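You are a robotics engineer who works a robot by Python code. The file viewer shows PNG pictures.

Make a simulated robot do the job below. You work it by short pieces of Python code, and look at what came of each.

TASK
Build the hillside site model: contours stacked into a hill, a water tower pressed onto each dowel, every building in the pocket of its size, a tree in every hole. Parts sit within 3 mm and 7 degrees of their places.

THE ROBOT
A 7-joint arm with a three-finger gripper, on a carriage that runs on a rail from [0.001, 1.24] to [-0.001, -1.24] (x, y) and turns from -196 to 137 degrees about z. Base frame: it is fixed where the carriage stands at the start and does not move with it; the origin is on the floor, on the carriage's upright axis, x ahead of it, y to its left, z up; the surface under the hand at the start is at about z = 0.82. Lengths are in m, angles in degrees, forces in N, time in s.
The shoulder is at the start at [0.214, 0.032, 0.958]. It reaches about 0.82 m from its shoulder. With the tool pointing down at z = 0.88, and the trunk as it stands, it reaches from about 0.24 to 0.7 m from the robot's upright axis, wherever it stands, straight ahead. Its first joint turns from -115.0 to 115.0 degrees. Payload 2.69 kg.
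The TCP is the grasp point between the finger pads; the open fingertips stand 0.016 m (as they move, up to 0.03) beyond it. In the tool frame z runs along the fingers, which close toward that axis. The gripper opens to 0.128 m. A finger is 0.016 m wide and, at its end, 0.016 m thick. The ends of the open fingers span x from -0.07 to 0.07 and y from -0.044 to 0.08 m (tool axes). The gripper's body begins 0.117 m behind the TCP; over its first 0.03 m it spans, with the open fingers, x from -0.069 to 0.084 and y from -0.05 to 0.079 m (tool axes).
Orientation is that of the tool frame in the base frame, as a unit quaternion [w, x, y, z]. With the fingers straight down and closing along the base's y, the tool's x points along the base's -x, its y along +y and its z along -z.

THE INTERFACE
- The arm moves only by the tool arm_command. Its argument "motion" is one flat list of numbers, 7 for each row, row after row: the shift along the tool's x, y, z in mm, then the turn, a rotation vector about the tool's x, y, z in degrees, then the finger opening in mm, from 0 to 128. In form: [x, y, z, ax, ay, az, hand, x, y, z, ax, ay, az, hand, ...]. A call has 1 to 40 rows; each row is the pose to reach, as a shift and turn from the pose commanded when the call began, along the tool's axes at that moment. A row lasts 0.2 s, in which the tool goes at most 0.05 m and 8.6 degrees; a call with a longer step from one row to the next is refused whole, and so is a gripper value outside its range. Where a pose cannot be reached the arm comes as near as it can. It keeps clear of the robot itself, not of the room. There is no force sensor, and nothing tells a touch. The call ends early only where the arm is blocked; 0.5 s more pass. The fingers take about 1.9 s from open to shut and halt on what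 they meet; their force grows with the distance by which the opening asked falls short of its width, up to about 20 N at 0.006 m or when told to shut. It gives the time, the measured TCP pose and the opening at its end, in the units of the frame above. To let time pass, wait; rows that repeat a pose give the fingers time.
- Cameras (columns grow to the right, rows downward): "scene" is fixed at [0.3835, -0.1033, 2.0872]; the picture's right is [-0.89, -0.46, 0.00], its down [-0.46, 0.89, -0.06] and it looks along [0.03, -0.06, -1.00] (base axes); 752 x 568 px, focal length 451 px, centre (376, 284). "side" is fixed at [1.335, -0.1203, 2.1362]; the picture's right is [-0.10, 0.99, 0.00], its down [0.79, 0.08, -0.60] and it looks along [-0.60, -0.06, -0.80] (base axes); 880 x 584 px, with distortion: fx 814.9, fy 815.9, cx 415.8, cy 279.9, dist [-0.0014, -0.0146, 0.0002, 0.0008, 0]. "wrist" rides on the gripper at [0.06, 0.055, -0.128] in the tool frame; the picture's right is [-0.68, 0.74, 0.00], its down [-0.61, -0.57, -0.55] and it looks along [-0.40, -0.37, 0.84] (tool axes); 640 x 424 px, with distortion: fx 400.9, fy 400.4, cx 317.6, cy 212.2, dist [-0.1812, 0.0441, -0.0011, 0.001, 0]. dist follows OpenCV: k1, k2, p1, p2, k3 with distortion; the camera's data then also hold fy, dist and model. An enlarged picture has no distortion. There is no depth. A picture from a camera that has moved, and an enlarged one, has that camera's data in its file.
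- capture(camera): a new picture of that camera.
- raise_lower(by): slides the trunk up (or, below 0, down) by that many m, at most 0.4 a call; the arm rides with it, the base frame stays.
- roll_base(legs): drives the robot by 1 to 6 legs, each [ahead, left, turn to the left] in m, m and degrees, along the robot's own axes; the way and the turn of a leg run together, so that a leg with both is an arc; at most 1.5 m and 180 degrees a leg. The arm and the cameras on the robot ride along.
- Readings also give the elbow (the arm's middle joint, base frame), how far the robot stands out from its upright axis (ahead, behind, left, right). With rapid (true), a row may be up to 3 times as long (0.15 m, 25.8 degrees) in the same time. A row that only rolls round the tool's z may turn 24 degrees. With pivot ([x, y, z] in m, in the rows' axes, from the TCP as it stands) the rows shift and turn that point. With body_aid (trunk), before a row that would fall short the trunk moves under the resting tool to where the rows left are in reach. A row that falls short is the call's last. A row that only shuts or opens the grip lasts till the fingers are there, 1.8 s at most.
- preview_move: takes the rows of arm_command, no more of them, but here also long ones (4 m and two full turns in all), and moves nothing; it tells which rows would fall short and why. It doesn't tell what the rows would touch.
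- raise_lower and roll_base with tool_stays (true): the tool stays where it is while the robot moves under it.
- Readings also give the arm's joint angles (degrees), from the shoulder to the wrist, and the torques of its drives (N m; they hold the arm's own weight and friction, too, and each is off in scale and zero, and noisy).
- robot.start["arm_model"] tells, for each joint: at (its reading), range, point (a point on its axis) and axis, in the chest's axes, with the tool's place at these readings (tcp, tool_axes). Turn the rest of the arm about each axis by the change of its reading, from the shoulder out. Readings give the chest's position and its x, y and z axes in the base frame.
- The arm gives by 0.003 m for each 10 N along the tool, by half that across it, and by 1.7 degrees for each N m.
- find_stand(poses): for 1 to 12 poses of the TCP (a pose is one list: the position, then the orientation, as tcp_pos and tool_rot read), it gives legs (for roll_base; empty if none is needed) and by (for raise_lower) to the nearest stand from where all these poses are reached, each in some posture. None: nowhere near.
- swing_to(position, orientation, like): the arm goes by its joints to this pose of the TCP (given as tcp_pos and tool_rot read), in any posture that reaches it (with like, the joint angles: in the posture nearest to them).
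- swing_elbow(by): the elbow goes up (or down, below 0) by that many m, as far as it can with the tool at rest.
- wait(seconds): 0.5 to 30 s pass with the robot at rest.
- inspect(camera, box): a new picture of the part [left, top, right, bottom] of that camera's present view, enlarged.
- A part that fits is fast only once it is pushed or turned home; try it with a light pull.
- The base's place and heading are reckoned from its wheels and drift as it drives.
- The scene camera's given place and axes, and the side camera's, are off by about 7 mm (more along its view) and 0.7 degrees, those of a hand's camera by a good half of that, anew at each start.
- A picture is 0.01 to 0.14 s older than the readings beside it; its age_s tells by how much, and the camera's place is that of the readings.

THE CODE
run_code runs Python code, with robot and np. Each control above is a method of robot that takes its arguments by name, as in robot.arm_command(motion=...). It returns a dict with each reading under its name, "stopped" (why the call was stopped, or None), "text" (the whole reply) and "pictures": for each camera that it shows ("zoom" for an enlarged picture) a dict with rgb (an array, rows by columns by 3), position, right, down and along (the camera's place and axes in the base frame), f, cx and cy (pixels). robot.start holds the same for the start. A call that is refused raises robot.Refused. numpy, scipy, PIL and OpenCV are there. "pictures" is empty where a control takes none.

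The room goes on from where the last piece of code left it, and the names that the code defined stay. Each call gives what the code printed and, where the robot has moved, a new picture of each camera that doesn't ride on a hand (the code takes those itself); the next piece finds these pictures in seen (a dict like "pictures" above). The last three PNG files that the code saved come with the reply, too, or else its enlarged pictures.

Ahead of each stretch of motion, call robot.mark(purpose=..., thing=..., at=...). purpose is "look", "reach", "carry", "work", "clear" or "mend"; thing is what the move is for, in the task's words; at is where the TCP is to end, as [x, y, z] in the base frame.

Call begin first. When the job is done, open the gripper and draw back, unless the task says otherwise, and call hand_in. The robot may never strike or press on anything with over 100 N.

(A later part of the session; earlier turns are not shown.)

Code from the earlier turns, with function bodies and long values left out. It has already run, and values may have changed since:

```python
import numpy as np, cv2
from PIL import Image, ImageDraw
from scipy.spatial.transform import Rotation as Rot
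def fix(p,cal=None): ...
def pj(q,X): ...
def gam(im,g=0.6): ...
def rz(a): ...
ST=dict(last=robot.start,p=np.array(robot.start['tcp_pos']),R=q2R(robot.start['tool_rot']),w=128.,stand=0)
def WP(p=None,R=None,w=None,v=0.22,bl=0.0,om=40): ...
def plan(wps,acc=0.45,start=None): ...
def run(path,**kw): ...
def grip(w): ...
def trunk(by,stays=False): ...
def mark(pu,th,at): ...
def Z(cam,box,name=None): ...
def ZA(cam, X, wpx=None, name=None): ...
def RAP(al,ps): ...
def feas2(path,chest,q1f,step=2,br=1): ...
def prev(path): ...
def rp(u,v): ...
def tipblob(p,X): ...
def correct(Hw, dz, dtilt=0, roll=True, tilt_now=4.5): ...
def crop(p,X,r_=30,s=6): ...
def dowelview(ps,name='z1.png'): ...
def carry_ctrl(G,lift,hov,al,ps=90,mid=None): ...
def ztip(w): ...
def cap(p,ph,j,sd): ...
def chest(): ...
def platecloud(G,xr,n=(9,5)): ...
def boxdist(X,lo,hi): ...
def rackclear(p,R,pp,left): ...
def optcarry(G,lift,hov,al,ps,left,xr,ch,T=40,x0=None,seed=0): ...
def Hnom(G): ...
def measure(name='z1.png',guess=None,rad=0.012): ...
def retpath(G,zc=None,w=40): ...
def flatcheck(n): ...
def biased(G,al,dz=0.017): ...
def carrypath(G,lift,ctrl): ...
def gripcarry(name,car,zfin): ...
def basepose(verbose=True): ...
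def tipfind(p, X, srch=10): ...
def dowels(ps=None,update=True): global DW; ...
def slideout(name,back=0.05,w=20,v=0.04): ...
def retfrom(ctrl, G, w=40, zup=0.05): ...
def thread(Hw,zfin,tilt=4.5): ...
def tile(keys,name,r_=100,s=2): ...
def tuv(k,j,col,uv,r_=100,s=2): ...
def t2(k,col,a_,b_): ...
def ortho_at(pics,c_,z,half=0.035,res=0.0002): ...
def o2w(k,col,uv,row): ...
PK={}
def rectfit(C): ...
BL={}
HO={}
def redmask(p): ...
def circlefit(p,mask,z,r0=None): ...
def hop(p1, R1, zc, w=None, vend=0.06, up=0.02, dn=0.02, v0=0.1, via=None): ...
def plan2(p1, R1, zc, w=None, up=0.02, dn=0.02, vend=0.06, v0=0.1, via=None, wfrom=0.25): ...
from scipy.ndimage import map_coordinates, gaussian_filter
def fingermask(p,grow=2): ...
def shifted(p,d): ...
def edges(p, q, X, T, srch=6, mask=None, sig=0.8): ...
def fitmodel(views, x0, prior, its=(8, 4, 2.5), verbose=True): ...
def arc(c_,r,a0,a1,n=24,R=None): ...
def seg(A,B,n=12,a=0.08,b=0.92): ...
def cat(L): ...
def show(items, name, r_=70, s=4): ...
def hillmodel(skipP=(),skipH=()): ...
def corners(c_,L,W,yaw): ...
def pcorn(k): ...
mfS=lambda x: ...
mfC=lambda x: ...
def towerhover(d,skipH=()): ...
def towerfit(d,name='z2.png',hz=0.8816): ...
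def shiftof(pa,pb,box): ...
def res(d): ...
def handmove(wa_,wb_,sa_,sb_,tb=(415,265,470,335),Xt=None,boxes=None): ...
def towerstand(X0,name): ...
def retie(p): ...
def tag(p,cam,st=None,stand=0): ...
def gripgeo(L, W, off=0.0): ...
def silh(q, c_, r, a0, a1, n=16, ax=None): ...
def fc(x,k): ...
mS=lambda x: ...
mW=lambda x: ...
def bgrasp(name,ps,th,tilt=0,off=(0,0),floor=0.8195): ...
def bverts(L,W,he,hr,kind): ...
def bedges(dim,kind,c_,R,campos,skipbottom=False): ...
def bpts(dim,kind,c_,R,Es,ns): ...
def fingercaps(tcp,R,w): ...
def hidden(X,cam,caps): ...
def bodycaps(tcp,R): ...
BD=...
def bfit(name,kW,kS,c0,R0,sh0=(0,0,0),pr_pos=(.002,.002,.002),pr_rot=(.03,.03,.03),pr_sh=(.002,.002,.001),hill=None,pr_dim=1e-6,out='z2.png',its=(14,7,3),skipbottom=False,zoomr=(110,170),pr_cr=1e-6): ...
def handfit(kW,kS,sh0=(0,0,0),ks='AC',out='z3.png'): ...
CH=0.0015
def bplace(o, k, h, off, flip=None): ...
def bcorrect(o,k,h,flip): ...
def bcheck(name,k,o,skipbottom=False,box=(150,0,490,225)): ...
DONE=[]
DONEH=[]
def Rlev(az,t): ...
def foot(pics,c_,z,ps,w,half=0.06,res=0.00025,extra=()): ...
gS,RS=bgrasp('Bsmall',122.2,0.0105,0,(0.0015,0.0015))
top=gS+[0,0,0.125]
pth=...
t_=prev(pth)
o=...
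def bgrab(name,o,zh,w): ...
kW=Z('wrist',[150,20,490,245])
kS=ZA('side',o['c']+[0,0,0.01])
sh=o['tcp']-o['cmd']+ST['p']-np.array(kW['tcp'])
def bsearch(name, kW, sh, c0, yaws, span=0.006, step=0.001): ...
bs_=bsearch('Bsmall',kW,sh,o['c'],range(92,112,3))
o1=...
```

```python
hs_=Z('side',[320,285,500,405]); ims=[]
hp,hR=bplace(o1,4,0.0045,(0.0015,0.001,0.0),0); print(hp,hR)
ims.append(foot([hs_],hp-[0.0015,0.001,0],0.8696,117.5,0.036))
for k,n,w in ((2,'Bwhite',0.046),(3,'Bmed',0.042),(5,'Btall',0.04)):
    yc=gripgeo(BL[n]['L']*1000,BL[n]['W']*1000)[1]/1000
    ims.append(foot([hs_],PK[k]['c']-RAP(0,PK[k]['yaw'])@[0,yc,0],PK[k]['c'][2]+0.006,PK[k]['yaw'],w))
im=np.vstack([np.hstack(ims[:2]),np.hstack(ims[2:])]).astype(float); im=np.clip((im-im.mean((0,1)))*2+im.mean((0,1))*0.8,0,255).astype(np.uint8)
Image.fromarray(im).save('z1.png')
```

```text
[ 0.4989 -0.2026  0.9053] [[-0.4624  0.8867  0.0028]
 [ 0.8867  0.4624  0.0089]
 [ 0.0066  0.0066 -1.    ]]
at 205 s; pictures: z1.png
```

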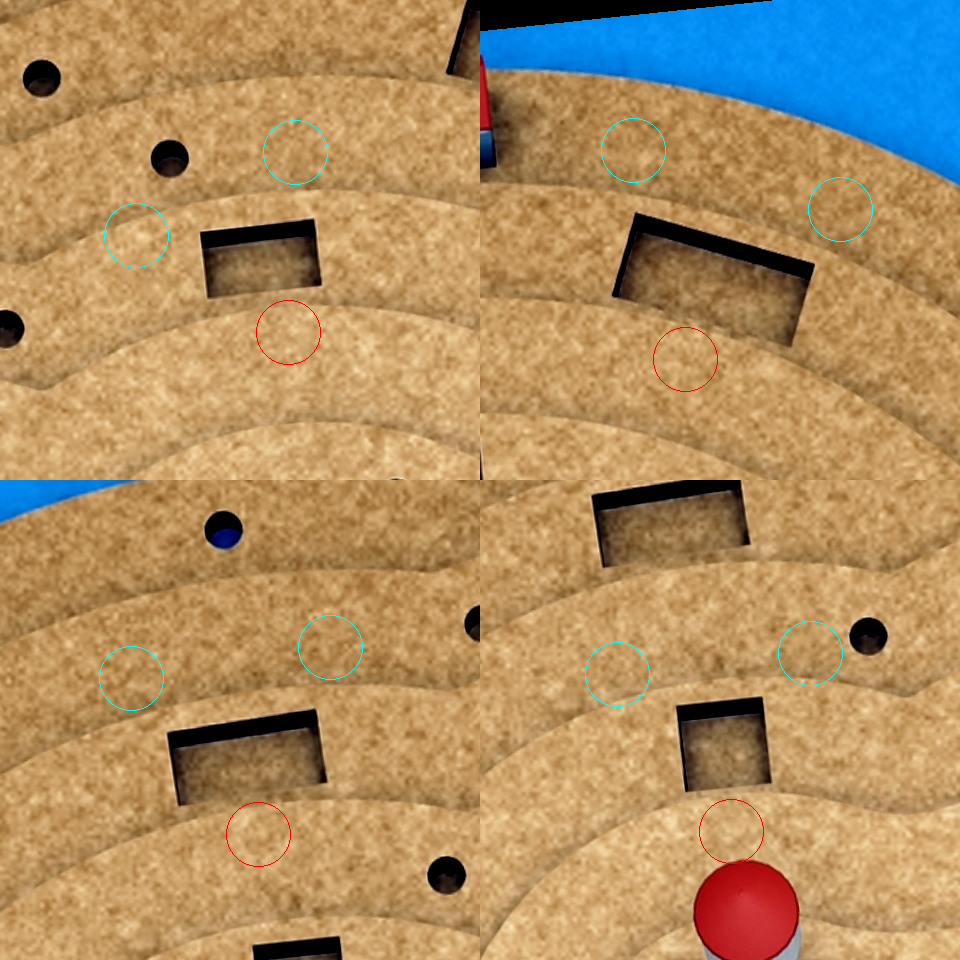

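```python
def bcarry(name,o,k,flip,zc,off,thing,h=0.0045,via=None):
    hp,hR=bplace(o,k,h,off,flip); pth=plan2(hp,hR,zc,up=0.015,dn=0.015,vend=0.05,via=via); t_=prev(pth); print(len(pth),t_)
    if 'every row is in reach' not in t_: return None
    mark('carry',thing,hp-[0,0,0.006]); r=run(pth); o=dict(o); o['off']=-np.array(off)
    return bcheck(name,k,o)
o2=bcarry('Bsmall',o1,4,0,0.945,(0.0018,0.0007,0.0003),'small building')
```

```text
13 every row is in reach
t 208.4 stopped None tcp [ 0.4983 -0.2011  0.906 ] err mm [-0.9  1.8  0.4] deg [-0.12 -0.08  0.2 ] w 0.0213 
  q [12.9, -60.6, 36.3, 80.8, -20.5, 73.6, 89.4] tq [-0.28, 0.42, -14.65, -5.68, 0.07, -0.05, 0.02] chest [-0.0013, -0.4807, 1.05]
fit: points [33, 85, 40] median px 0.24
cam shift [-1.64 -0.7  -0.72] cam rot [0. 0. 0.] c [ 497.54 -197.48  868.  ] yaw 96.22 up [-0.3   0.08] dim [28.   16.   16.52 26.1 ]
in hand [ 3.72  2.51 37.4 ] hand true - cmd [-2.29  0.74 -0.27]
to pocket [-0.56  1.31  4.4 ] yaw off -0.3
at 208 s; pictures: scene, side, z2.png
```

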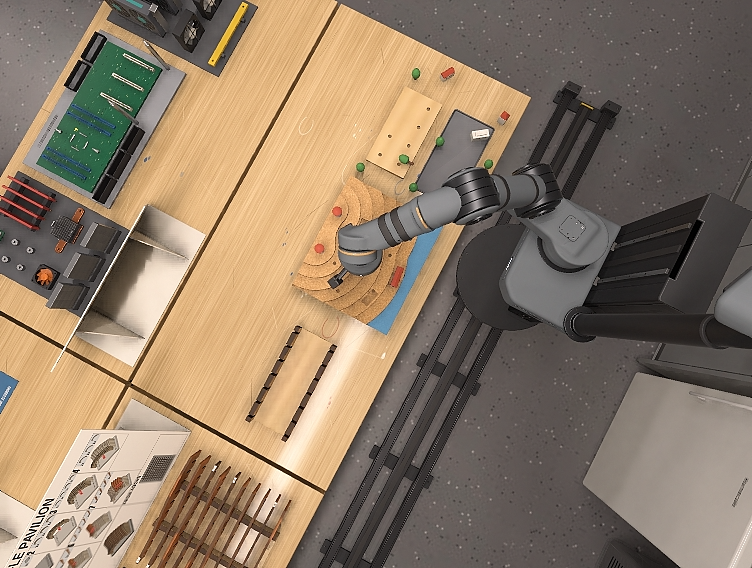

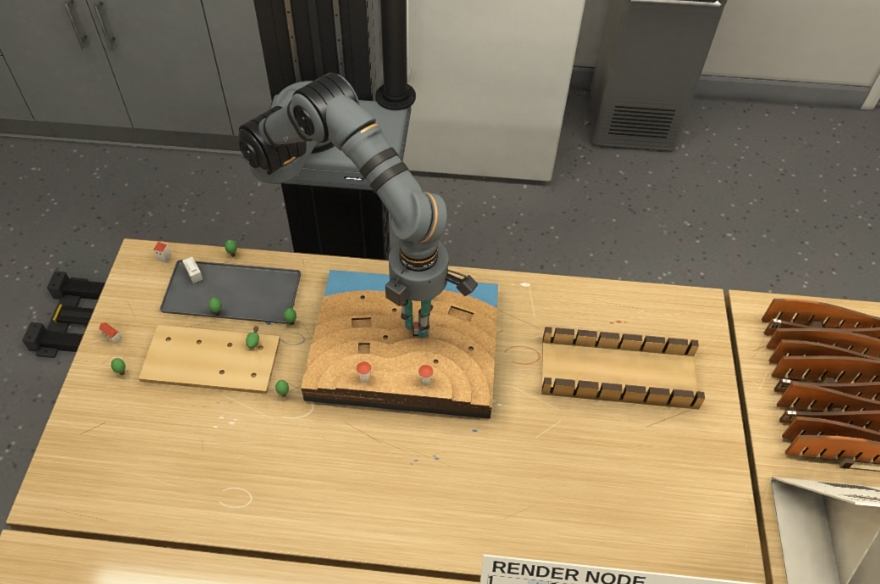

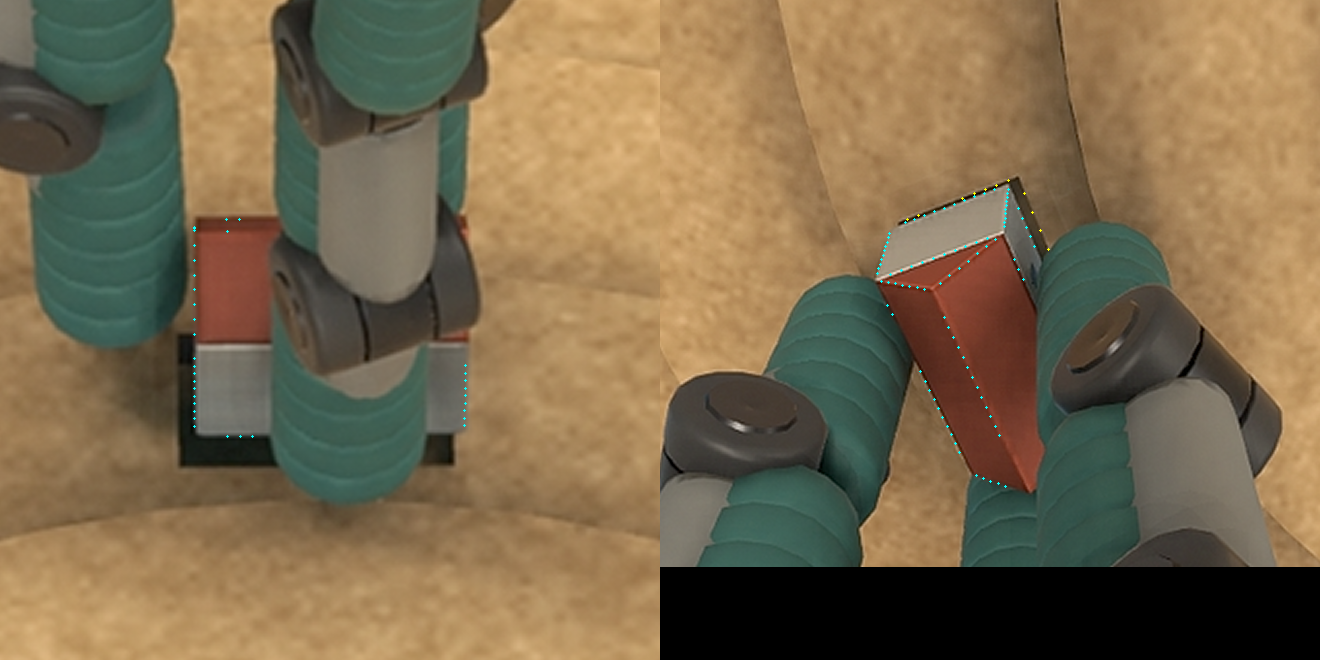

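```python
def blower(name,o,k,h,flip):
    pn,Rn=bcorrect(o,k,h,flip); dz=ST['p'][2]-pn[2]; print((pn-ST['p'])*1000)
    hs=[dz-0.0008]+list(np.linspace(dz-0.0025,0,max(3,int(np.ceil((dz-0.0025)/0.0022))+1)))
    r=run([(pn+[0,0,h_],Rn,0) for h_ in hs]); return bcheck(name,k,o,True)
o3=blower('Bsmall',o2,4,-0.0008,0)
```

```text
[ 0.5806 -1.3098 -5.2011]
t 209.4 stopped None tcp [ 0.4971 -0.2033  0.9014] err mm [-2.6  0.9  1. ] deg [-0.27 -0.12 -0.1 ] w 0.0213 
  q [13.4, -61.1, 36.7, 81.4, -20.1, 72.3, 89.8] tq [0.26, -0.18, -14.96, -5.2, 0.07, -0.04, 0.04] chest [-0.0014, -0.4808, 1.05]
fit: points [31, 71, 25] median px 0.22
cam shift [ 0.1   0.02 -0.74] cam rot [0. 0. 0.] c [ 498.05 -198.74  862.57] yaw 96.16 up [-0.29  0.08] dim [28.   16.   16.52 26.1 ]
in hand [ 3.76  2.54 37.36] hand true - cmd [-2.37  0.79 -0.53]
to pocket [-0.04  0.04 -1.03] yaw off -0.36
at 209 s; pictures: scene, side, z2.png
```

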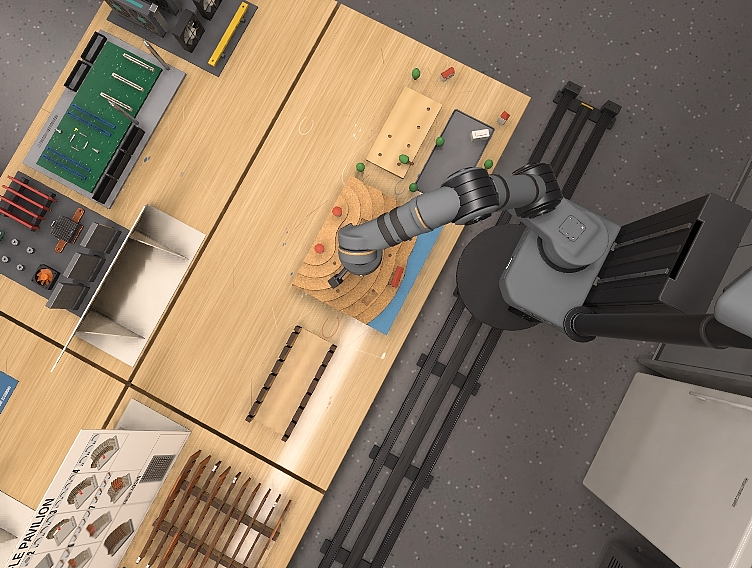

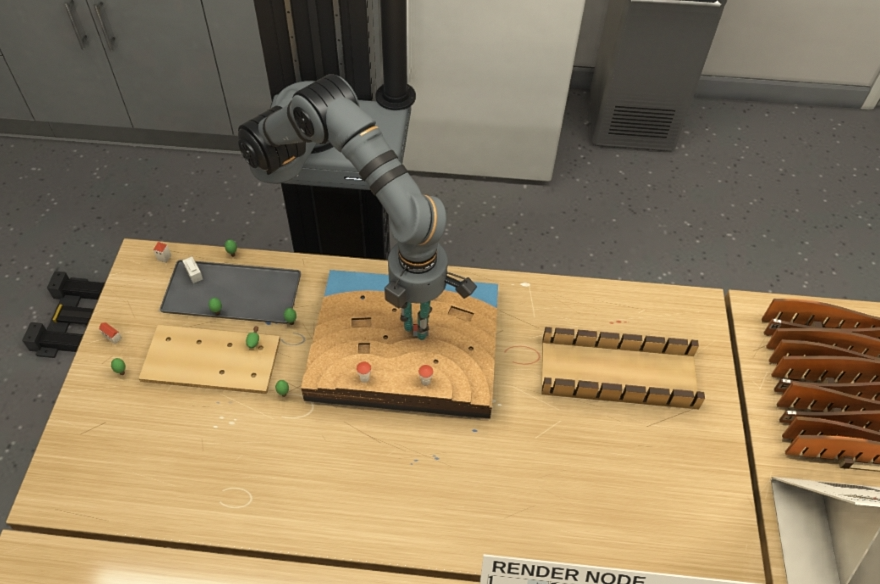

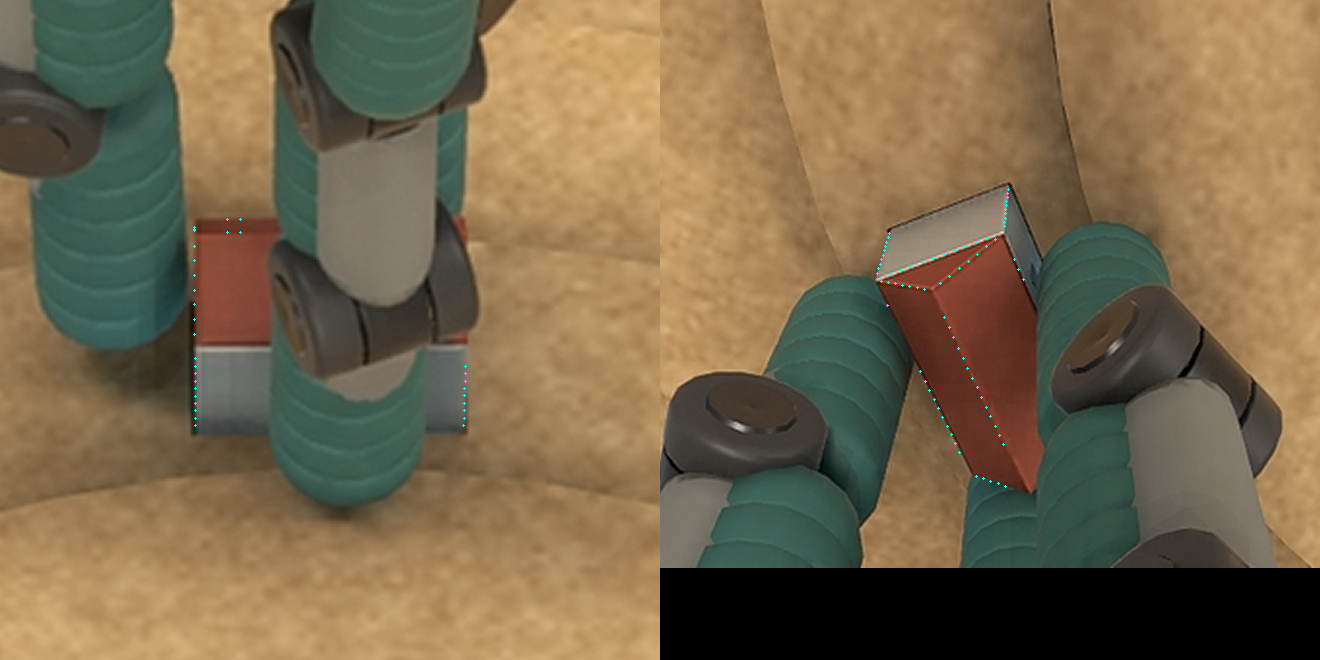

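```python
def bhover(name,ps,w,zc,off,floor,thing,hz,up=0.022,zh=0.04,via=None):
    b=BL[name]; g,Rg=bgrasp(name,ps,zh-0.030+CH,0,off[:2],floor); g=g+[0,0,off[2]]; hp=g+[0,0,hz]
    pth=plan2(hp,Rg,zc,w=w,up=up,dn=0.008,vend=0.07,via=via); t_=prev(pth); print(len(pth),t_)
    if 'every row is in reach' not in t_: return None
    mark('reach',thing,g); r=run(pth)
    kW=Z('wrist',[130,0,510,252]); kS=ZA('side',b['c']); sh=ST['p']-np.array(off)-np.array(kW['tcp'])
    o=bfit(name,kW,kS,[*b['c'][:2],floor+CH],rz(b['yaw']),sh0=sh,pr_pos=(.001,.001,.0005),pr_rot=(1e-4,1e-4,.03),pr_dim=0.0007); o['cmd']=ST['p'].copy(); return o
def bseat(name,k,flip=0,out='z1.png'):
    # seated check from the fixed cameras
    dim,kind=BD[name]; c0=PK[k]['c']-[0,0,0.0045]; R0=rz(PK[k]['yaw']+flip); views=[]
    pose=lambda x:(x[:3],Rot.from_rotvec(x[3:6]).as_matrix()@R0)
    for cam in ('side','scene'):
        p=ZA(cam,c0+[0,0,0.012]); q=fix(p); Es=[e for e in bedges(dim,kind,c0,R0,q['position'],True) if e[0]>=4]; ns=[10]*len(Es)
        views.append((p,(lambda q:lambda x:q)(q),(lambda Es,ns:lambda x:bpts(dim,kind,*pose(x),Es,ns))(Es,ns),None))
    x=fitmodel(views,[*c0,0,0,0],[.001,.001,.003,.03,.03,.03],its=(7,4,2.5))
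    show([(p,cf(x),c0+[0,0,0.012],[mf(x)[0]]) for p,cf,mf,_ in views],out,(110,60),2); print(name,'seat error mm',np.round((x[:3]-c0)*1000,2),'deg',np.round(np.degrees(x[3:]),2)); return x
mark('clear','small building',ST['p']+[0,0,0.025]); grip(36); DONE.append(4)
BD['Bwhite']=([0.046,0.021,0.0245,0.0245],'flat')
o=bhover('Bwhite',36.6,46,0.945,(0.002,0.0005,0.0003),0.8237,'white building',0.016,zh=0.042)
bseat('Bsmall',4)
```

```text
t 210.2 stopped None tcp [ 0.4971 -0.2034  0.9014] err mm [-2.6  0.8  1. ] deg [-0.27 -0.12 -0.1 ] w 0.0359 
  q [13.5, -61.1, 36.7, 81.4, -20.1, 72.3, 89.8] tq [-0.27, 0.21, -14.64, -5.41, 0.0, 0.01, 0.02] chest [-0.0013, -0.4807, 1.05]
16 every row is in reach
t 213.9 stopped None tcp [ 0.3761 -0.6711  0.8845] err mm [-1.1 -0.5  1. ] deg [-0.18  0.18  0.12] w 0.0462 
  q [67.7, -58.0, 11.1, 130.7, -11.9, 44.5, 122.2] tq [-0.56, -0.33, -8.68, -3.98, -0.09, 0.11, 0.07] chest [-0.0014, -0.4808, 1.0501]
fit: points [168, 119] median px 0.19
cam shift [-0.78 -1.67 -0.48] cam rot [0. 0. 0.] c [ 378.92 -675.87  825.14] yaw 36.22 up [ 0. -0.] dim [46.2  21.18 24.53 24.5 ]
in hand [ 1.33  5.01 58.51] hand true - cmd [-2.29 -1.9   0.15]
fit: points [70, 80] median px 0.27
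Bsmall seat error mm [-0.17  0.13 -0.33] deg [-0.5  -0.56  0.45]
at 214 s; pictures: scene, side, z2.png, z1.png
```

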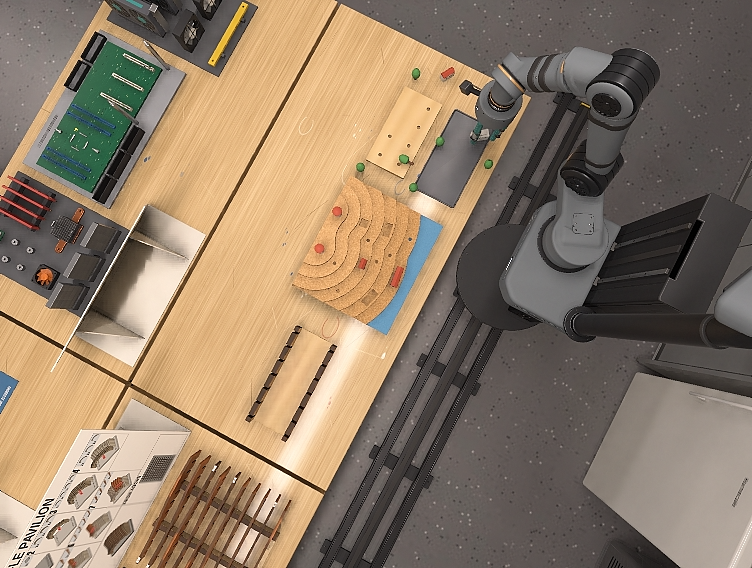

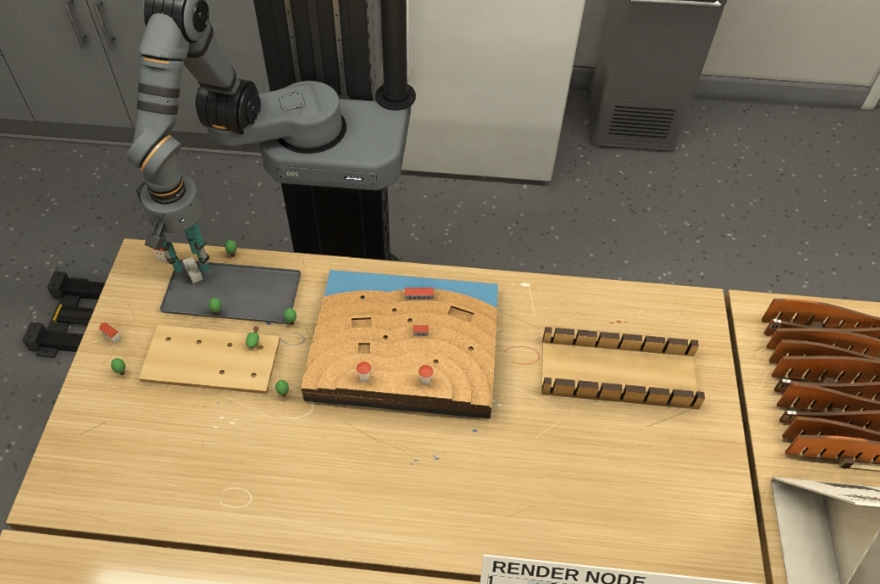

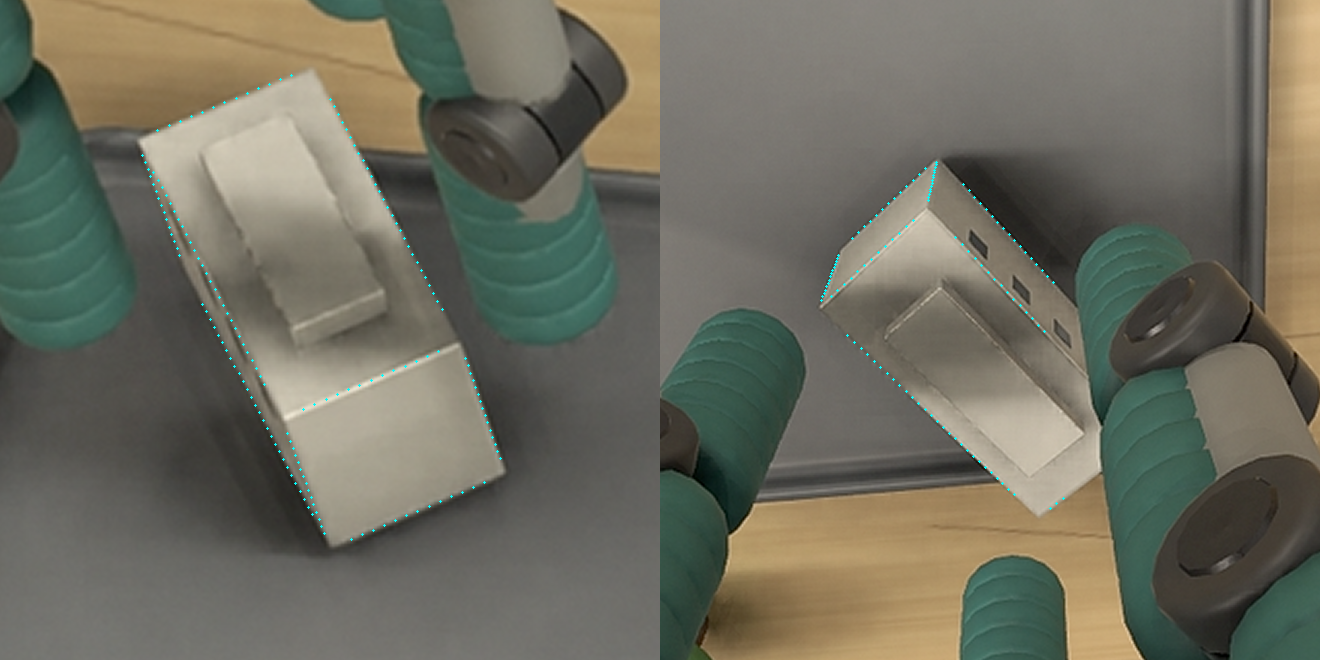

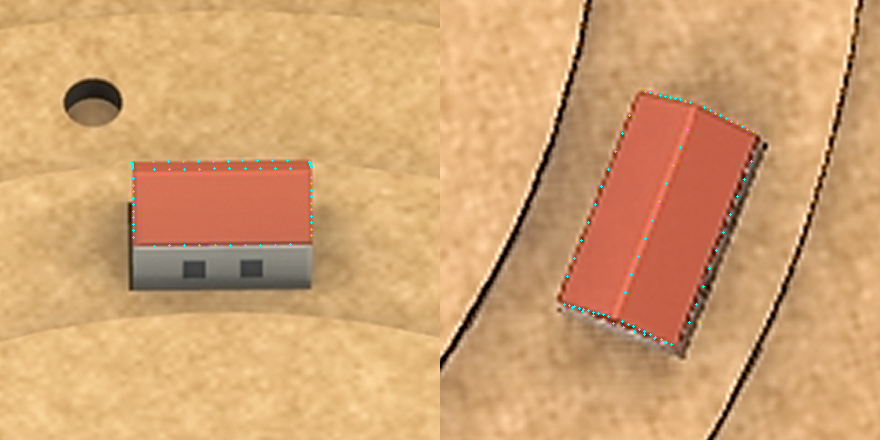

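```python
BD['Bwhite']=([0.0461,0.0211,0.0245,0.0245],'flat')
o1=bgrab('Bwhite',o,0.042,46); print(np.round(o1['hR'],3))
hp,hR=bplace(o1,2,0.0045,(0.002,-0.0005,0.0003),0); pth=plan2(hp,hR,0.95,up=0.015,dn=0.015,vend=0.05); print(prev(pth)); feas2(pth,chest(),lambda f:67-55*f,3)
```

```text
move [  0.3387   1.5821 -16.5056] turn 0.5521807078503045
t 215.5 stopped None tcp [ 0.377  -0.667   0.8666] err mm [-0.6  2.  -0.4] deg [-0.32  0.26 -0.16] w 0.033 
  q [67.4, -58.2, 13.7, 132.5, -10.6, 39.3, 125.2] tq [-0.46, 0.16, -8.55, -4.0, -0.04, 0.03, 0.05] chest [-0.0013, -0.4807, 1.0501]
fit: points [83, 86] median px 0.23
cam shift [-0.84 -2.31 -0.56] cam rot [0. 0. 0.] c [ 378.53 -674.76  825.5 ] yaw 36.07 up [ 0.32 -0.33] dim [46.1 21.1 24.5 24.5]
in hand [-0.26  5.99 40.6 ] hand true - cmd [-2.2  -0.58 -0.92]
[[ 1.    -0.004 -0.005]
 [-0.003 -1.     0.01 ]
 [-0.005 -0.01  -1.   ]]
every row is in reach
0 [ 0.378 -0.669  0.876] wrist [ 0.38 -0.67  1.16] q1 -80.0 105.0 m 14 [ 65. -55.  12. 133. -11.  42. 123.]
3 [ 0.384 -0.606  0.947] wrist [ 0.38 -0.61  1.23] q1 -90.0 105.0 m 16 [ 55. -56.  -2. 128. -17.  62. 124.]
6 [ 0.398 -0.476  0.95 ] wrist [ 0.4  -0.47  1.23] q1 -105.0 105.0 m 22 [ 50. -78.   4. 120. -18.  65. 141.]
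9 [ 0.412 -0.345  0.95 ] wrist [ 0.41 -0.34  1.23] q1 -105.0 90.0 m 24 [ 40. -86.  16. 104. -20.  70. 148.]
12 [ 0.426 -0.215  0.95 ] wrist [ 0.42 -0.21  1.23] q1 -105.0 55.0 m 27 [ 30. -86.  32.  77. -25.  84. 145.]
15 [ 0.435 -0.126  0.914] wrist [ 0.43 -0.12  1.19] q1 -105.0 30.0 m 31 [ 20. -81.  47.  57. -27.  90. 141.]
17 [ 0.435 -0.125  0.897] wrist [ 0.43 -0.12  1.18] q1 -105.0 30.0 m 27 [ 10. -70.  41.  73. -22.  77. 145.]
at 216 s; pictures: scene, side, z2.png
```

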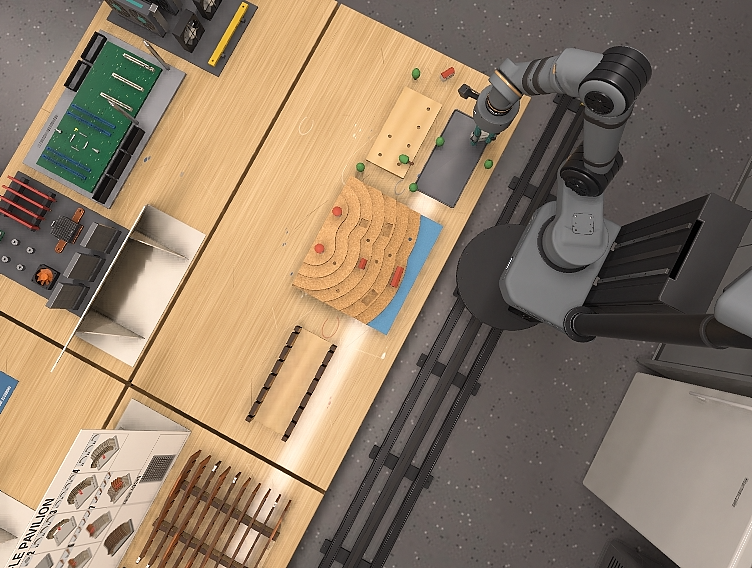

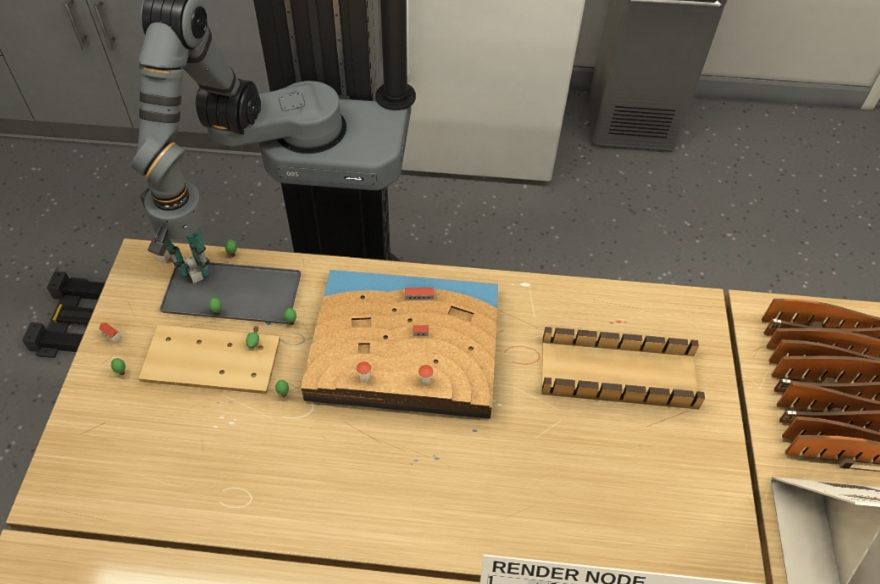

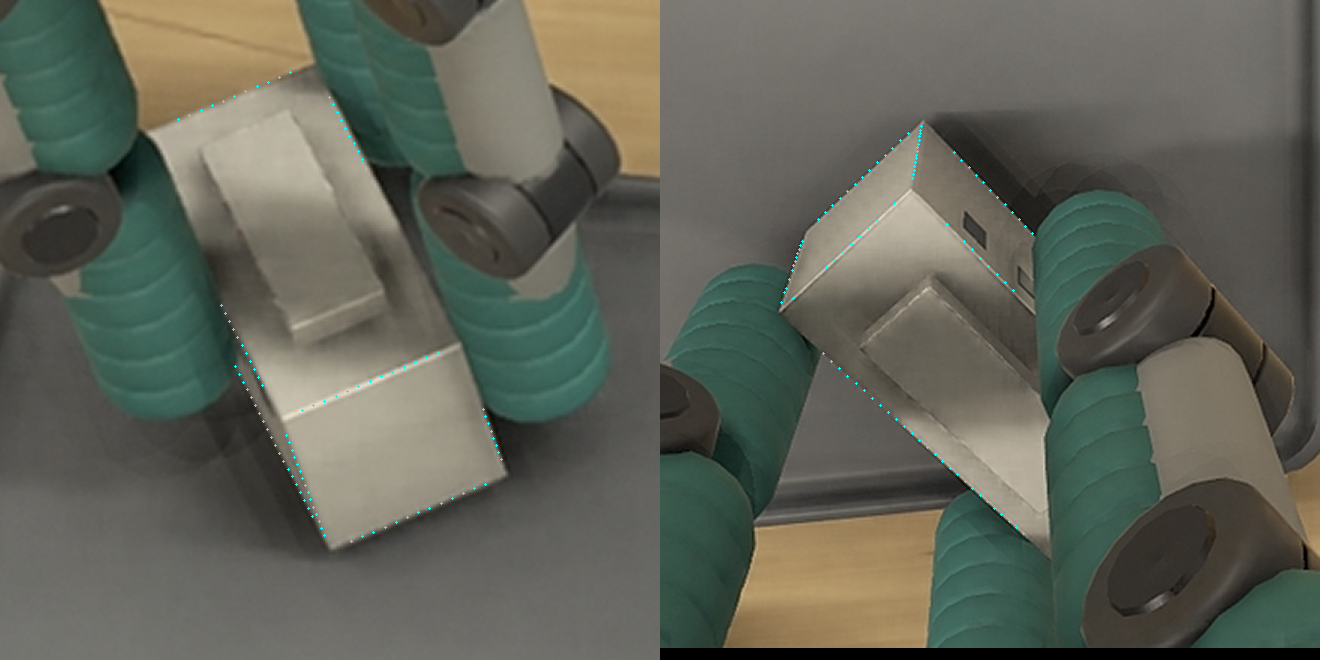

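```python
o2=bcarry('Bwhite',o1,2,0,0.95,(0.002,-0.0005,0.0003),'white building')
```

```text
18 every row is in reach
t 219.6 stopped None tcp [ 0.4334 -0.1241  0.896 ] err mm [-1.8  1.3 -0.8] deg [-0.21  0.15  0.09] w 0.0329 
  q [3.9, -63.6, 38.4, 79.5, -21.2, 73.5, 145.5] tq [-0.61, 0.76, -14.97, -5.72, -0.07, 0.11, -0.04] chest [-0.0014, -0.4807, 1.0502]
fit: points [86, 86, 10] median px 0.23
cam shift [ 1.77 -0.93  2.47] cam rot [0. 0. 0.] c [ 440.63 -126.95  856.08] yaw 73.86 up [0.22 0.52] dim [46.1 21.1 24.5 24.5]
in hand [-0.55  5.46 41.87] hand true - cmd [0.06 0.91 1.08]
to pocket [1.4  0.14 4.6 ] yaw off -0.14
at 220 s; pictures: scene, side, z2.png
```

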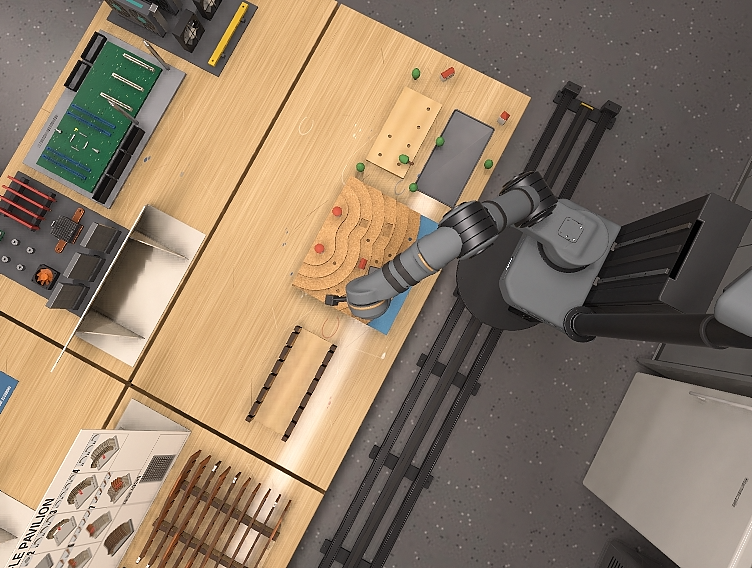

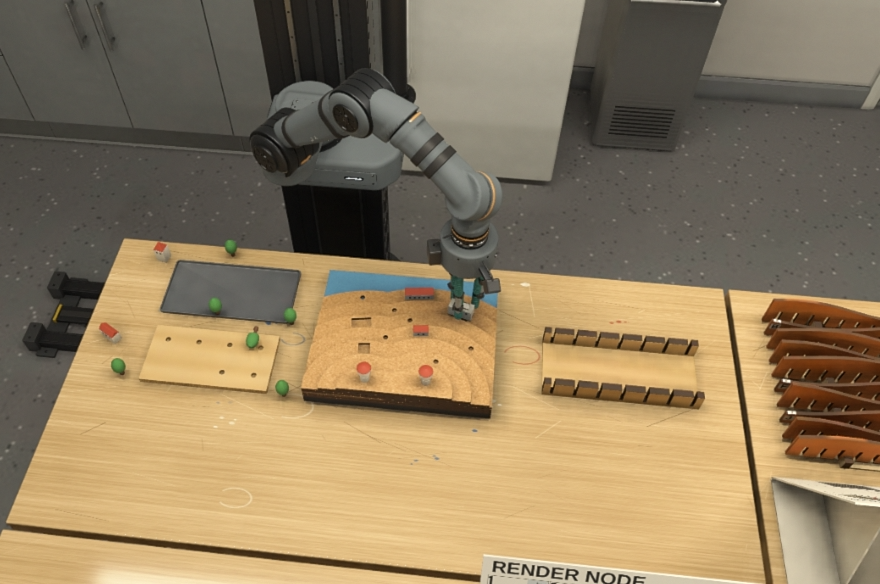

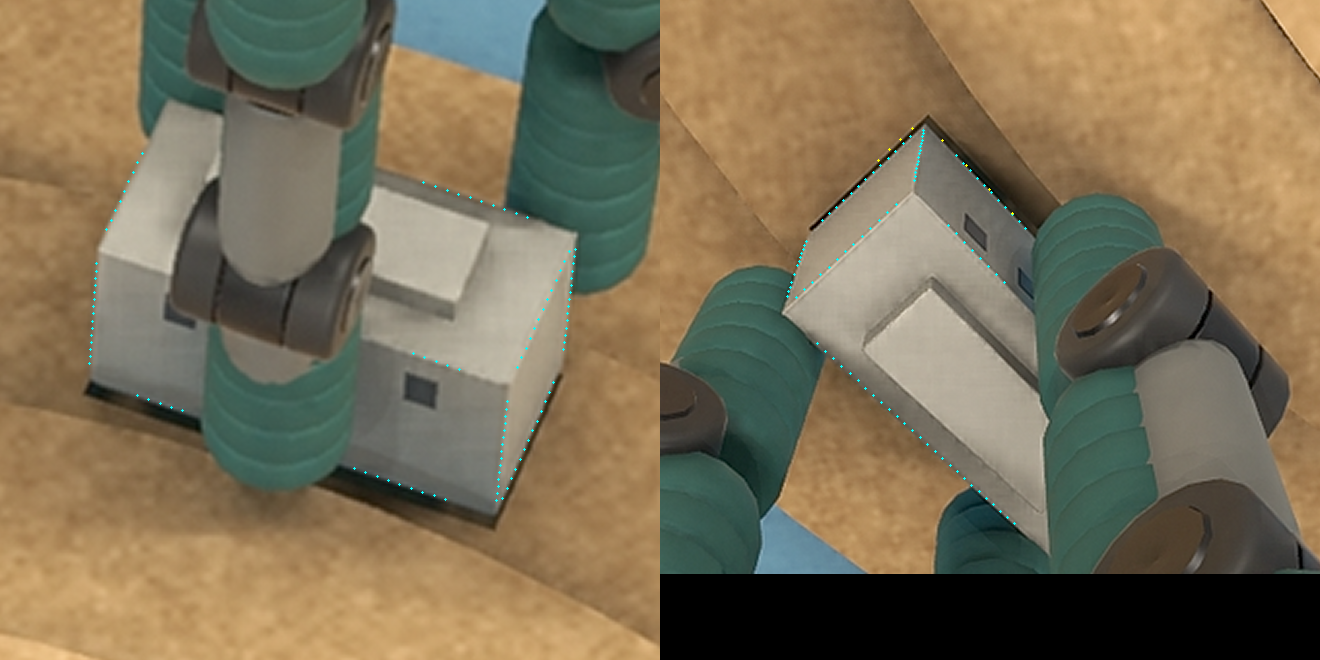

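```python
src10='''
def corkpic(p):
    q={k:v for k,v in p.items() if k!='_g'}; im=np.asarray(p['rgb']).astype(float)
    g=gaussian_filter(np.clip(im[...,0]-im[...,2]-15,0,45)/45,0.8); q['_g']=np.stack([g,0*g,0*g],-1); return q
def tealpic(p):
    q={k:v for k,v in p.items() if k!='_g'}; im=np.asarray(p['rgb']).astype(float)
    g=gaussian_filter(np.clip((im[...,1]-im[...,0])/(im[...,1]+im[...,0]+10),-0.1,0.2)*3,0.8); q['_g']=np.stack([g,0*g,0*g],-1); return q
def bfit2(name,kW,kS,hc0,hR0,sh0,hill,skipbottom=False,out='z2.png',its=(9,4,2.5),pr_sh=(.002,.002,.001)):
    dim,kind=BD[name]; tcp=np.array(kW['tcp']); Rt=np.array(kW['R']); sh0=np.array(sh0); qS=fix(kS); cw=lambda x:shifted(kW,x[:3])
    pose=lambda x:(tcp+x[:3]+Rt@x[3:6],Rt@Rot.from_rotvec(x[6:9]).as_matrix()@hR0)
    x0=np.array([*sh0,*hc0,0,0,0],float); c0,R0=pose(x0); caps=fingercaps(tcp+sh0,Rt,kW['w']); views=[]; items=[]
    l=max(dim[0]/2-dim[1]/2,0.001); bc=[(c0+R0@[-l,0,z_],c0+R0@[l,0,z_],dim[1]*0.5) for z_ in np.linspace(dim[1]/2,dim[3]-dim[1]/2,3)]
    for p,cf in ((kS,lambda x:qS),(kW,cw)):
        q0=cf(x0); cp=q0['position']; Es=bedges(dim,kind,c0,R0,cp,skipbottom); V=bverts(*dim,kind)[0]; ns=[max(3,int(np.linalg.norm(V[a]-V[b])/0.0016)) for a,b in Es]
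        cc=caps+(bodycaps(tcp,Rt) if p is kS else []); keep=~hidden(bpts(dim,kind,c0,R0,Es,ns)[0],cp,cc)
        mf=(lambda Es,ns,keep:lambda x:tuple(a[keep] for a in bpts(dim,kind,*pose(x),Es,ns)))(Es,ns,keep)
        mk=fingermask(p); views.append((p,cf,mf,mk)); it=[mf]
        hull=cv2.convexHull(pj(q0,V@R0.T+c0).astype(np.float32))
        if p is kW:
            kh=~hidden(hill[0],cp,cc)&np.array([cv2.pointPolygonTest(hull,(float(u),float(v)),True)<(4 if skipbottom else 0.5) for u,v in pj(q0,hill[0])]); hm=(hill[0][kh],hill[1][kh]); views.append((corkpic(p),cf,lambda x:hm,mk)); it.append(lambda x:hm)
        else:
            rf=kW['w']/2+0.0081; fm=lambda x:cat([silh(qS,tcp+x[:3]+Rt@[rf*np.cos(np.radians(a))-0.00005,rf*np.sin(np.radians(a))-0.00015,0.0248],0.008,-85,85,18,Rt[:,2]) for a in (90,-30,210)])
            X=fm(x0)[0]; kf=~hidden(X+(cp-X)/np.linalg.norm(cp-X,axis=1)[:,None]*0.022,cp,cc)&(~hidden(X,cp,bc))
            ff=lambda x:tuple(a[kf] for a in fm(x)); views.append((tealpic(p),cf,ff,None)); it.append(ff)
        items.append((p,cf,it))
    x=fitmodel(views,x0,[*pr_sh,.0005,.0005,.0007,.01,.01,.01],its=its)
    c_,R=pose(x); show([(p,cf(x),c_+R@[0,0,0.008],[m(x)[0] for m in it]) for p,cf,it in items],out,(110,170),3)
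    o=dict(x=x,c=c_,R=R,sh=x[:3],hc=x[3:6],hR=Rt.T@R,Rh=Rt,tcp=tcp+x[:3]); o['off']=o['tcp']-ST['p']
    print('in hand',np.round(o['hc']*1000,2),'hand true - cmd',np.round(o['off']*1000,2),'up',np.round(np.degrees(R[:2,2]),2)); return o
def hillmodel2(skipP=(),skipH=(),n=24):
    L=[arc(HO[k],0.00475,0,345,24) for k in HO if k not in skipH]
    for k in PK:
        if k in skipP: continue
        C=pcorn(k); L+=[seg(C[i],C[(i+1)%4],int(np.linalg.norm(C[i]-C[(i+1)%4])/0.0012),0.05,0.95) for i in range(4)]
    return cat(L)
def bcheck(name,k,o,skipbottom=False,box=(150,0,490,225)):
    kW=Z('wrist',list(box)); kS=ZA('side',PK[k]['c']+[0,0,0.01]); sh=ST['p']+o['off']-np.array(kW['tcp'])
    n=bfit2(name,kW,kS,o['hc'],o['hR'],sh,hillmodel2(skipP=DONE,skipH=DONEH),skipbottom)
    yb=np.degrees(np.arctan2(n['R'][1,0],n['R'][0,0])); print('to pocket',np.round((n['c']-PK[k]['c'])*1000,2),'yaw off',round((yb-PK[k]['yaw']+45)%90-45,2)); return n
'''
exec(src10)
o1['off']=np.array([-0.001,0.0008,-0.0003]); o2=bcheck('Bwhite',2,o1); o2=bcheck('Bwhite',2,o2)
```

```text
fit: points [86, 29, 86, 33] median px 0.25
in hand [-0.6   5.4  42.18] hand true - cmd [-3.38  0.96 -3.61] up [0.15 0.46]
to pocket [-2.11  0.16 -0.4 ] yaw off -0.11
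fit: points [86, 29, 86, 32] median px 0.25
in hand [-0.64  5.33 42.31] hand true - cmd [-3.6   0.97 -3.89] up [0.13 0.53]
to pocket [-2.4   0.15 -0.81] yaw off -0.2
at 220 s; pictures: z2.png
```

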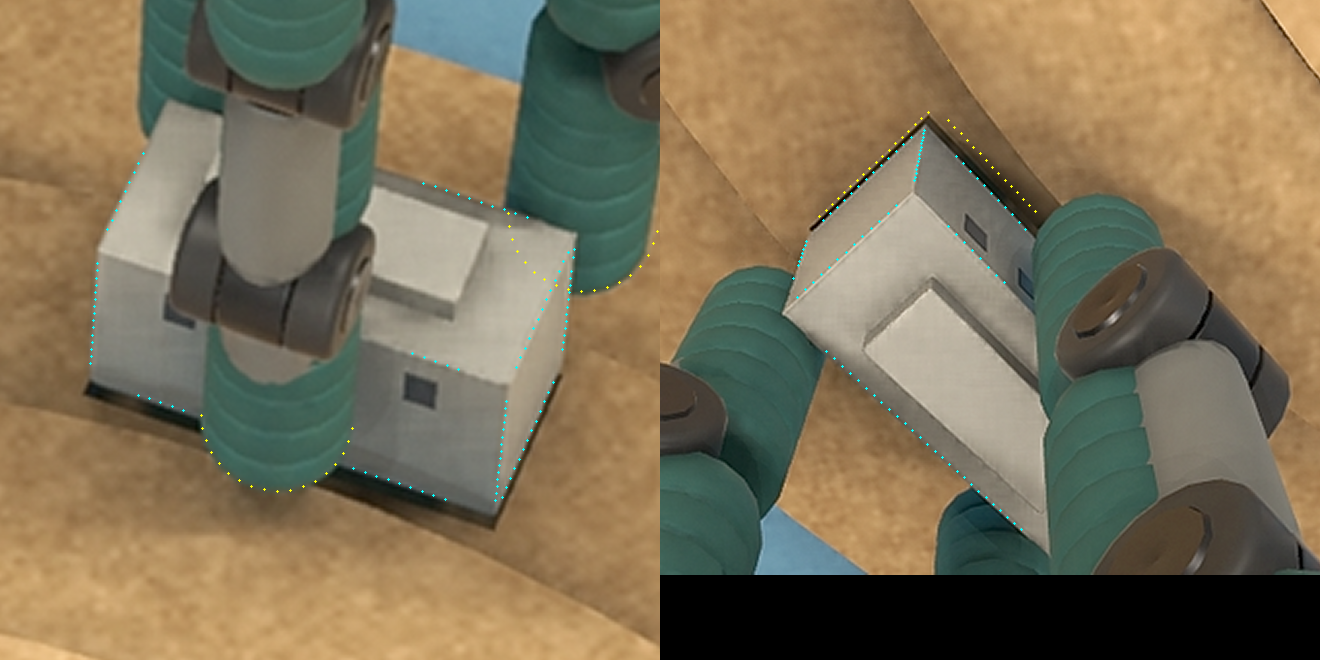

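```python
kz=Z('wrist',[255,85,365,158]); im=np.asarray(kz['rgb']).astype(float)
sat=np.clip((im[...,0]-im[...,2])/(im[...,0]+im[...,2]+10)*2.5,0,1)*255
Image.fromarray(np.hstack([gam(im.astype(np.uint8),0.7),np.stack([sat]*3,-1).astype(np.uint8)])).save('z1.png')
print(im[100:160:2,330].astype(int).tolist()); print(im[170:230:2,420].astype(int).tolist())
```

```text
[[98, 77, 52], [97, 76, 51], [99, 77, 52], [99, 77, 52], [96, 75, 50], [98, 77, 53], [96, 76, 51], [93, 74, 50], [91, 73, 50], [87, 70, 48], [82, 66, 46], [77, 62, 43], [74, 61, 43], [68, 57, 39], [67, 56, 38], [64, 53, 38], [62, 52, 37], [57, 49, 34], [55, 49, 35], [52, 46, 32], [49, 44, 30], [46, 41, 29], [45, 41, 30], [43, 39, 29], [40, 38, 28], [38, 36, 26], [37, 35, 25], [39, 36, 28], [30, 28, 20], [31, 30, 22]]
[[118, 90, 60], [116, 89, 60], [106, 81, 56], [74, 54, 31], [76, 58, 37], [74, 56, 36], [69, 52, 33], [69, 52, 32], [65, 47, 30], [55, 46, 31], [62, 78, 69], [49, 80, 73], [46, 78, 71], [45, 79, 72], [45, 80, 72], [45, 82, 73], [45, 82, 73], [46, 84, 75], [43, 82, 73], [44, 82, 74], [45, 82, 73], [45, 83, 74], [44, 78, 70], [44, 73, 67], [45, 75, 69], [45, 77, 71], [45, 78, 70], [45, 79, 71], [43, 79, 70], [43, 78, 70]]
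at 220 s; pictures: z1.png
```

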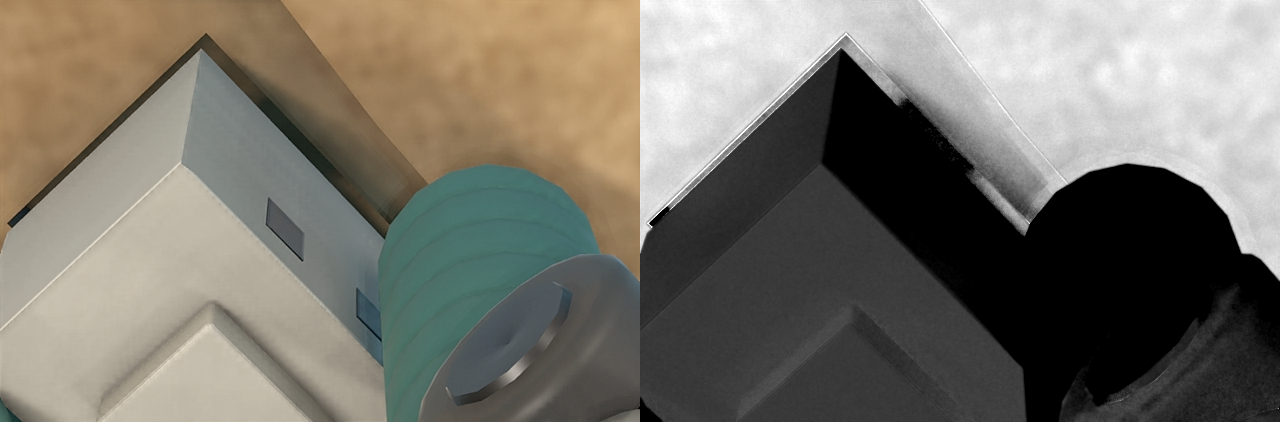

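```python
C=pcorn(2); tcp=np.array(kz['tcp']); qS=fix(ZA('side',PK[2]['c'])); dr=o2['c']-qS['position']; dr/=np.linalg.norm(dr)
for t in np.arange(0,-0.0081,-0.001):
    sh=o2['tcp']-tcp+dr*t; uv=pj(shifted(kz,sh),C); print(round(t*1000),np.round(uv[[2,1]].ravel(),1),np.round(uv[[3,0]].ravel(),1),'off',np.round((sh+tcp-ST['p'])*1000,1),'to pocket',np.round((o2['c']+dr*t-PK[2]['c'])*1000,2))
```

```text
0 [ 15.  210.2 216.5  17. ] [419.7 595.5 617.5 439.6] off [-3.6  1.  -3.9] to pocket [-2.4   0.15 -0.81]
-1 [ 13.  212.4 213.2  20.5] [415.9 595.6 612.5 440.5] off [-3.   1.  -3.1] to pocket [-1.83  0.15  0.01]
-2 [ 11.  214.6 210.   23.9] [412.2 595.7 607.5 441.4] off [-2.5  1.  -2.2] to pocket [-1.26  0.16  0.83]
-3 [  9.  216.8 206.8  27.3] [408.4 595.8 602.6 442.3] off [-1.9  1.  -1.4] to pocket [-0.69  0.16  1.65]
-4 [  7.1 219.  203.6  30.6] [404.7 595.9 597.8 443.2] off [-1.3  1.  -0.6] to pocket [-0.12  0.17  2.47]
-5 [  5.2 221.1 200.5  33.9] [401.1 596.  593.  444.1] off [-0.7  1.   0.2] to pocket [0.45 0.18 3.3 ]
-6 [  3.3 223.2 197.4  37.2] [397.5 596.1 588.3 444.9] off [-0.2  1.   1. ] to pocket [1.02 0.18 4.12]
-7 [  1.4 225.3 194.4  40.4] [393.9 596.2 583.6 445.8] off [0.4 1.  1.9] to pocket [1.6  0.19 4.94]
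-8 [ -0.5 227.4 191.4  43.6] [390.3 596.2 578.9 446.6] off [1.  1.  2.7] to pocket [2.17 0.19 5.76]
at 220 s; pictures: 518_zoom.png
```

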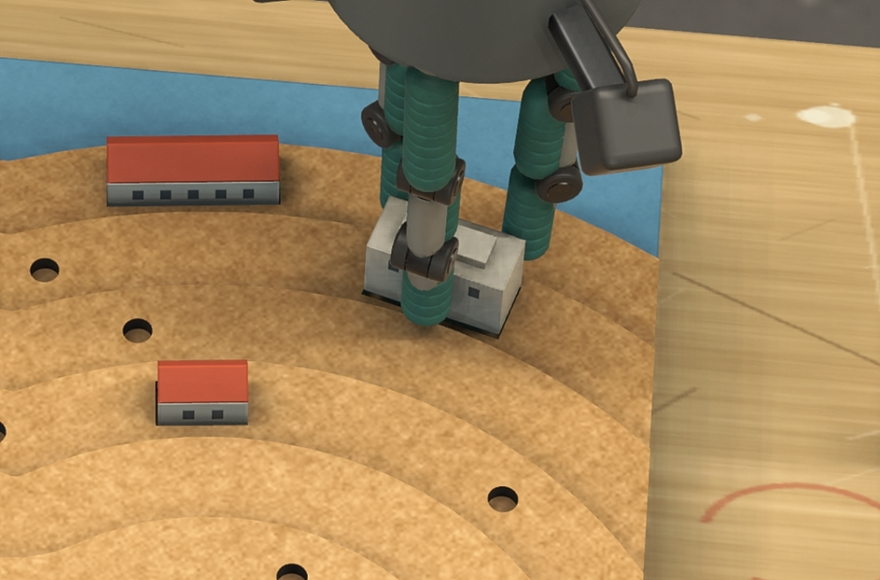

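```python
o2['c']=o2['c']+dr*-0.0042+[0,0.00015,0]; o2['tcp']=o2['tcp']+dr*-0.0042+[0,0.00015,0]; o2['off']=o2['tcp']-ST['p']
src10=src10.replace("views.append((corkpic(p),cf,lambda x:hm,mk))","views.append((p,cf,lambda x:hm,mk))").replace("(4 if skipbottom else 0.5)","(-1.0)"); exec(src10)
o3=blower('Bwhite',o2,2,-0.0042,0)
kz=Z('wrist',[255,85,365,158]); Image.fromarray(gam(np.asarray(kz['rgb']).astype(np.uint8),0.7)).save('z1.png')
```

```text
[-0.0069 -0.3399 -6.8382]
t 220.7 stopped None tcp [ 0.4331 -0.1245  0.8899] err mm [-2.1  1.2 -0.1] deg [-0.3   0.08 -0.11] w 0.0329 
  q [4.2, -63.9, 38.9, 79.9, -20.8, 72.5, 145.9] tq [-0.31, 0.6, -14.76, -5.39, -0.07, 0.16, 0.02] chest [-0.0013, -0.4806, 1.0502]
fit: points [70, 29, 61, 0] median px 0.23
in hand [-0.64  5.2  41.97] hand true - cmd [-2.81  0.72 -0.07] up [0.47 0.67]
to pocket [-1.75 -0.44 -3.49] yaw off -0.37
at 221 s; pictures: scene, side, z2.png, z1.png
```

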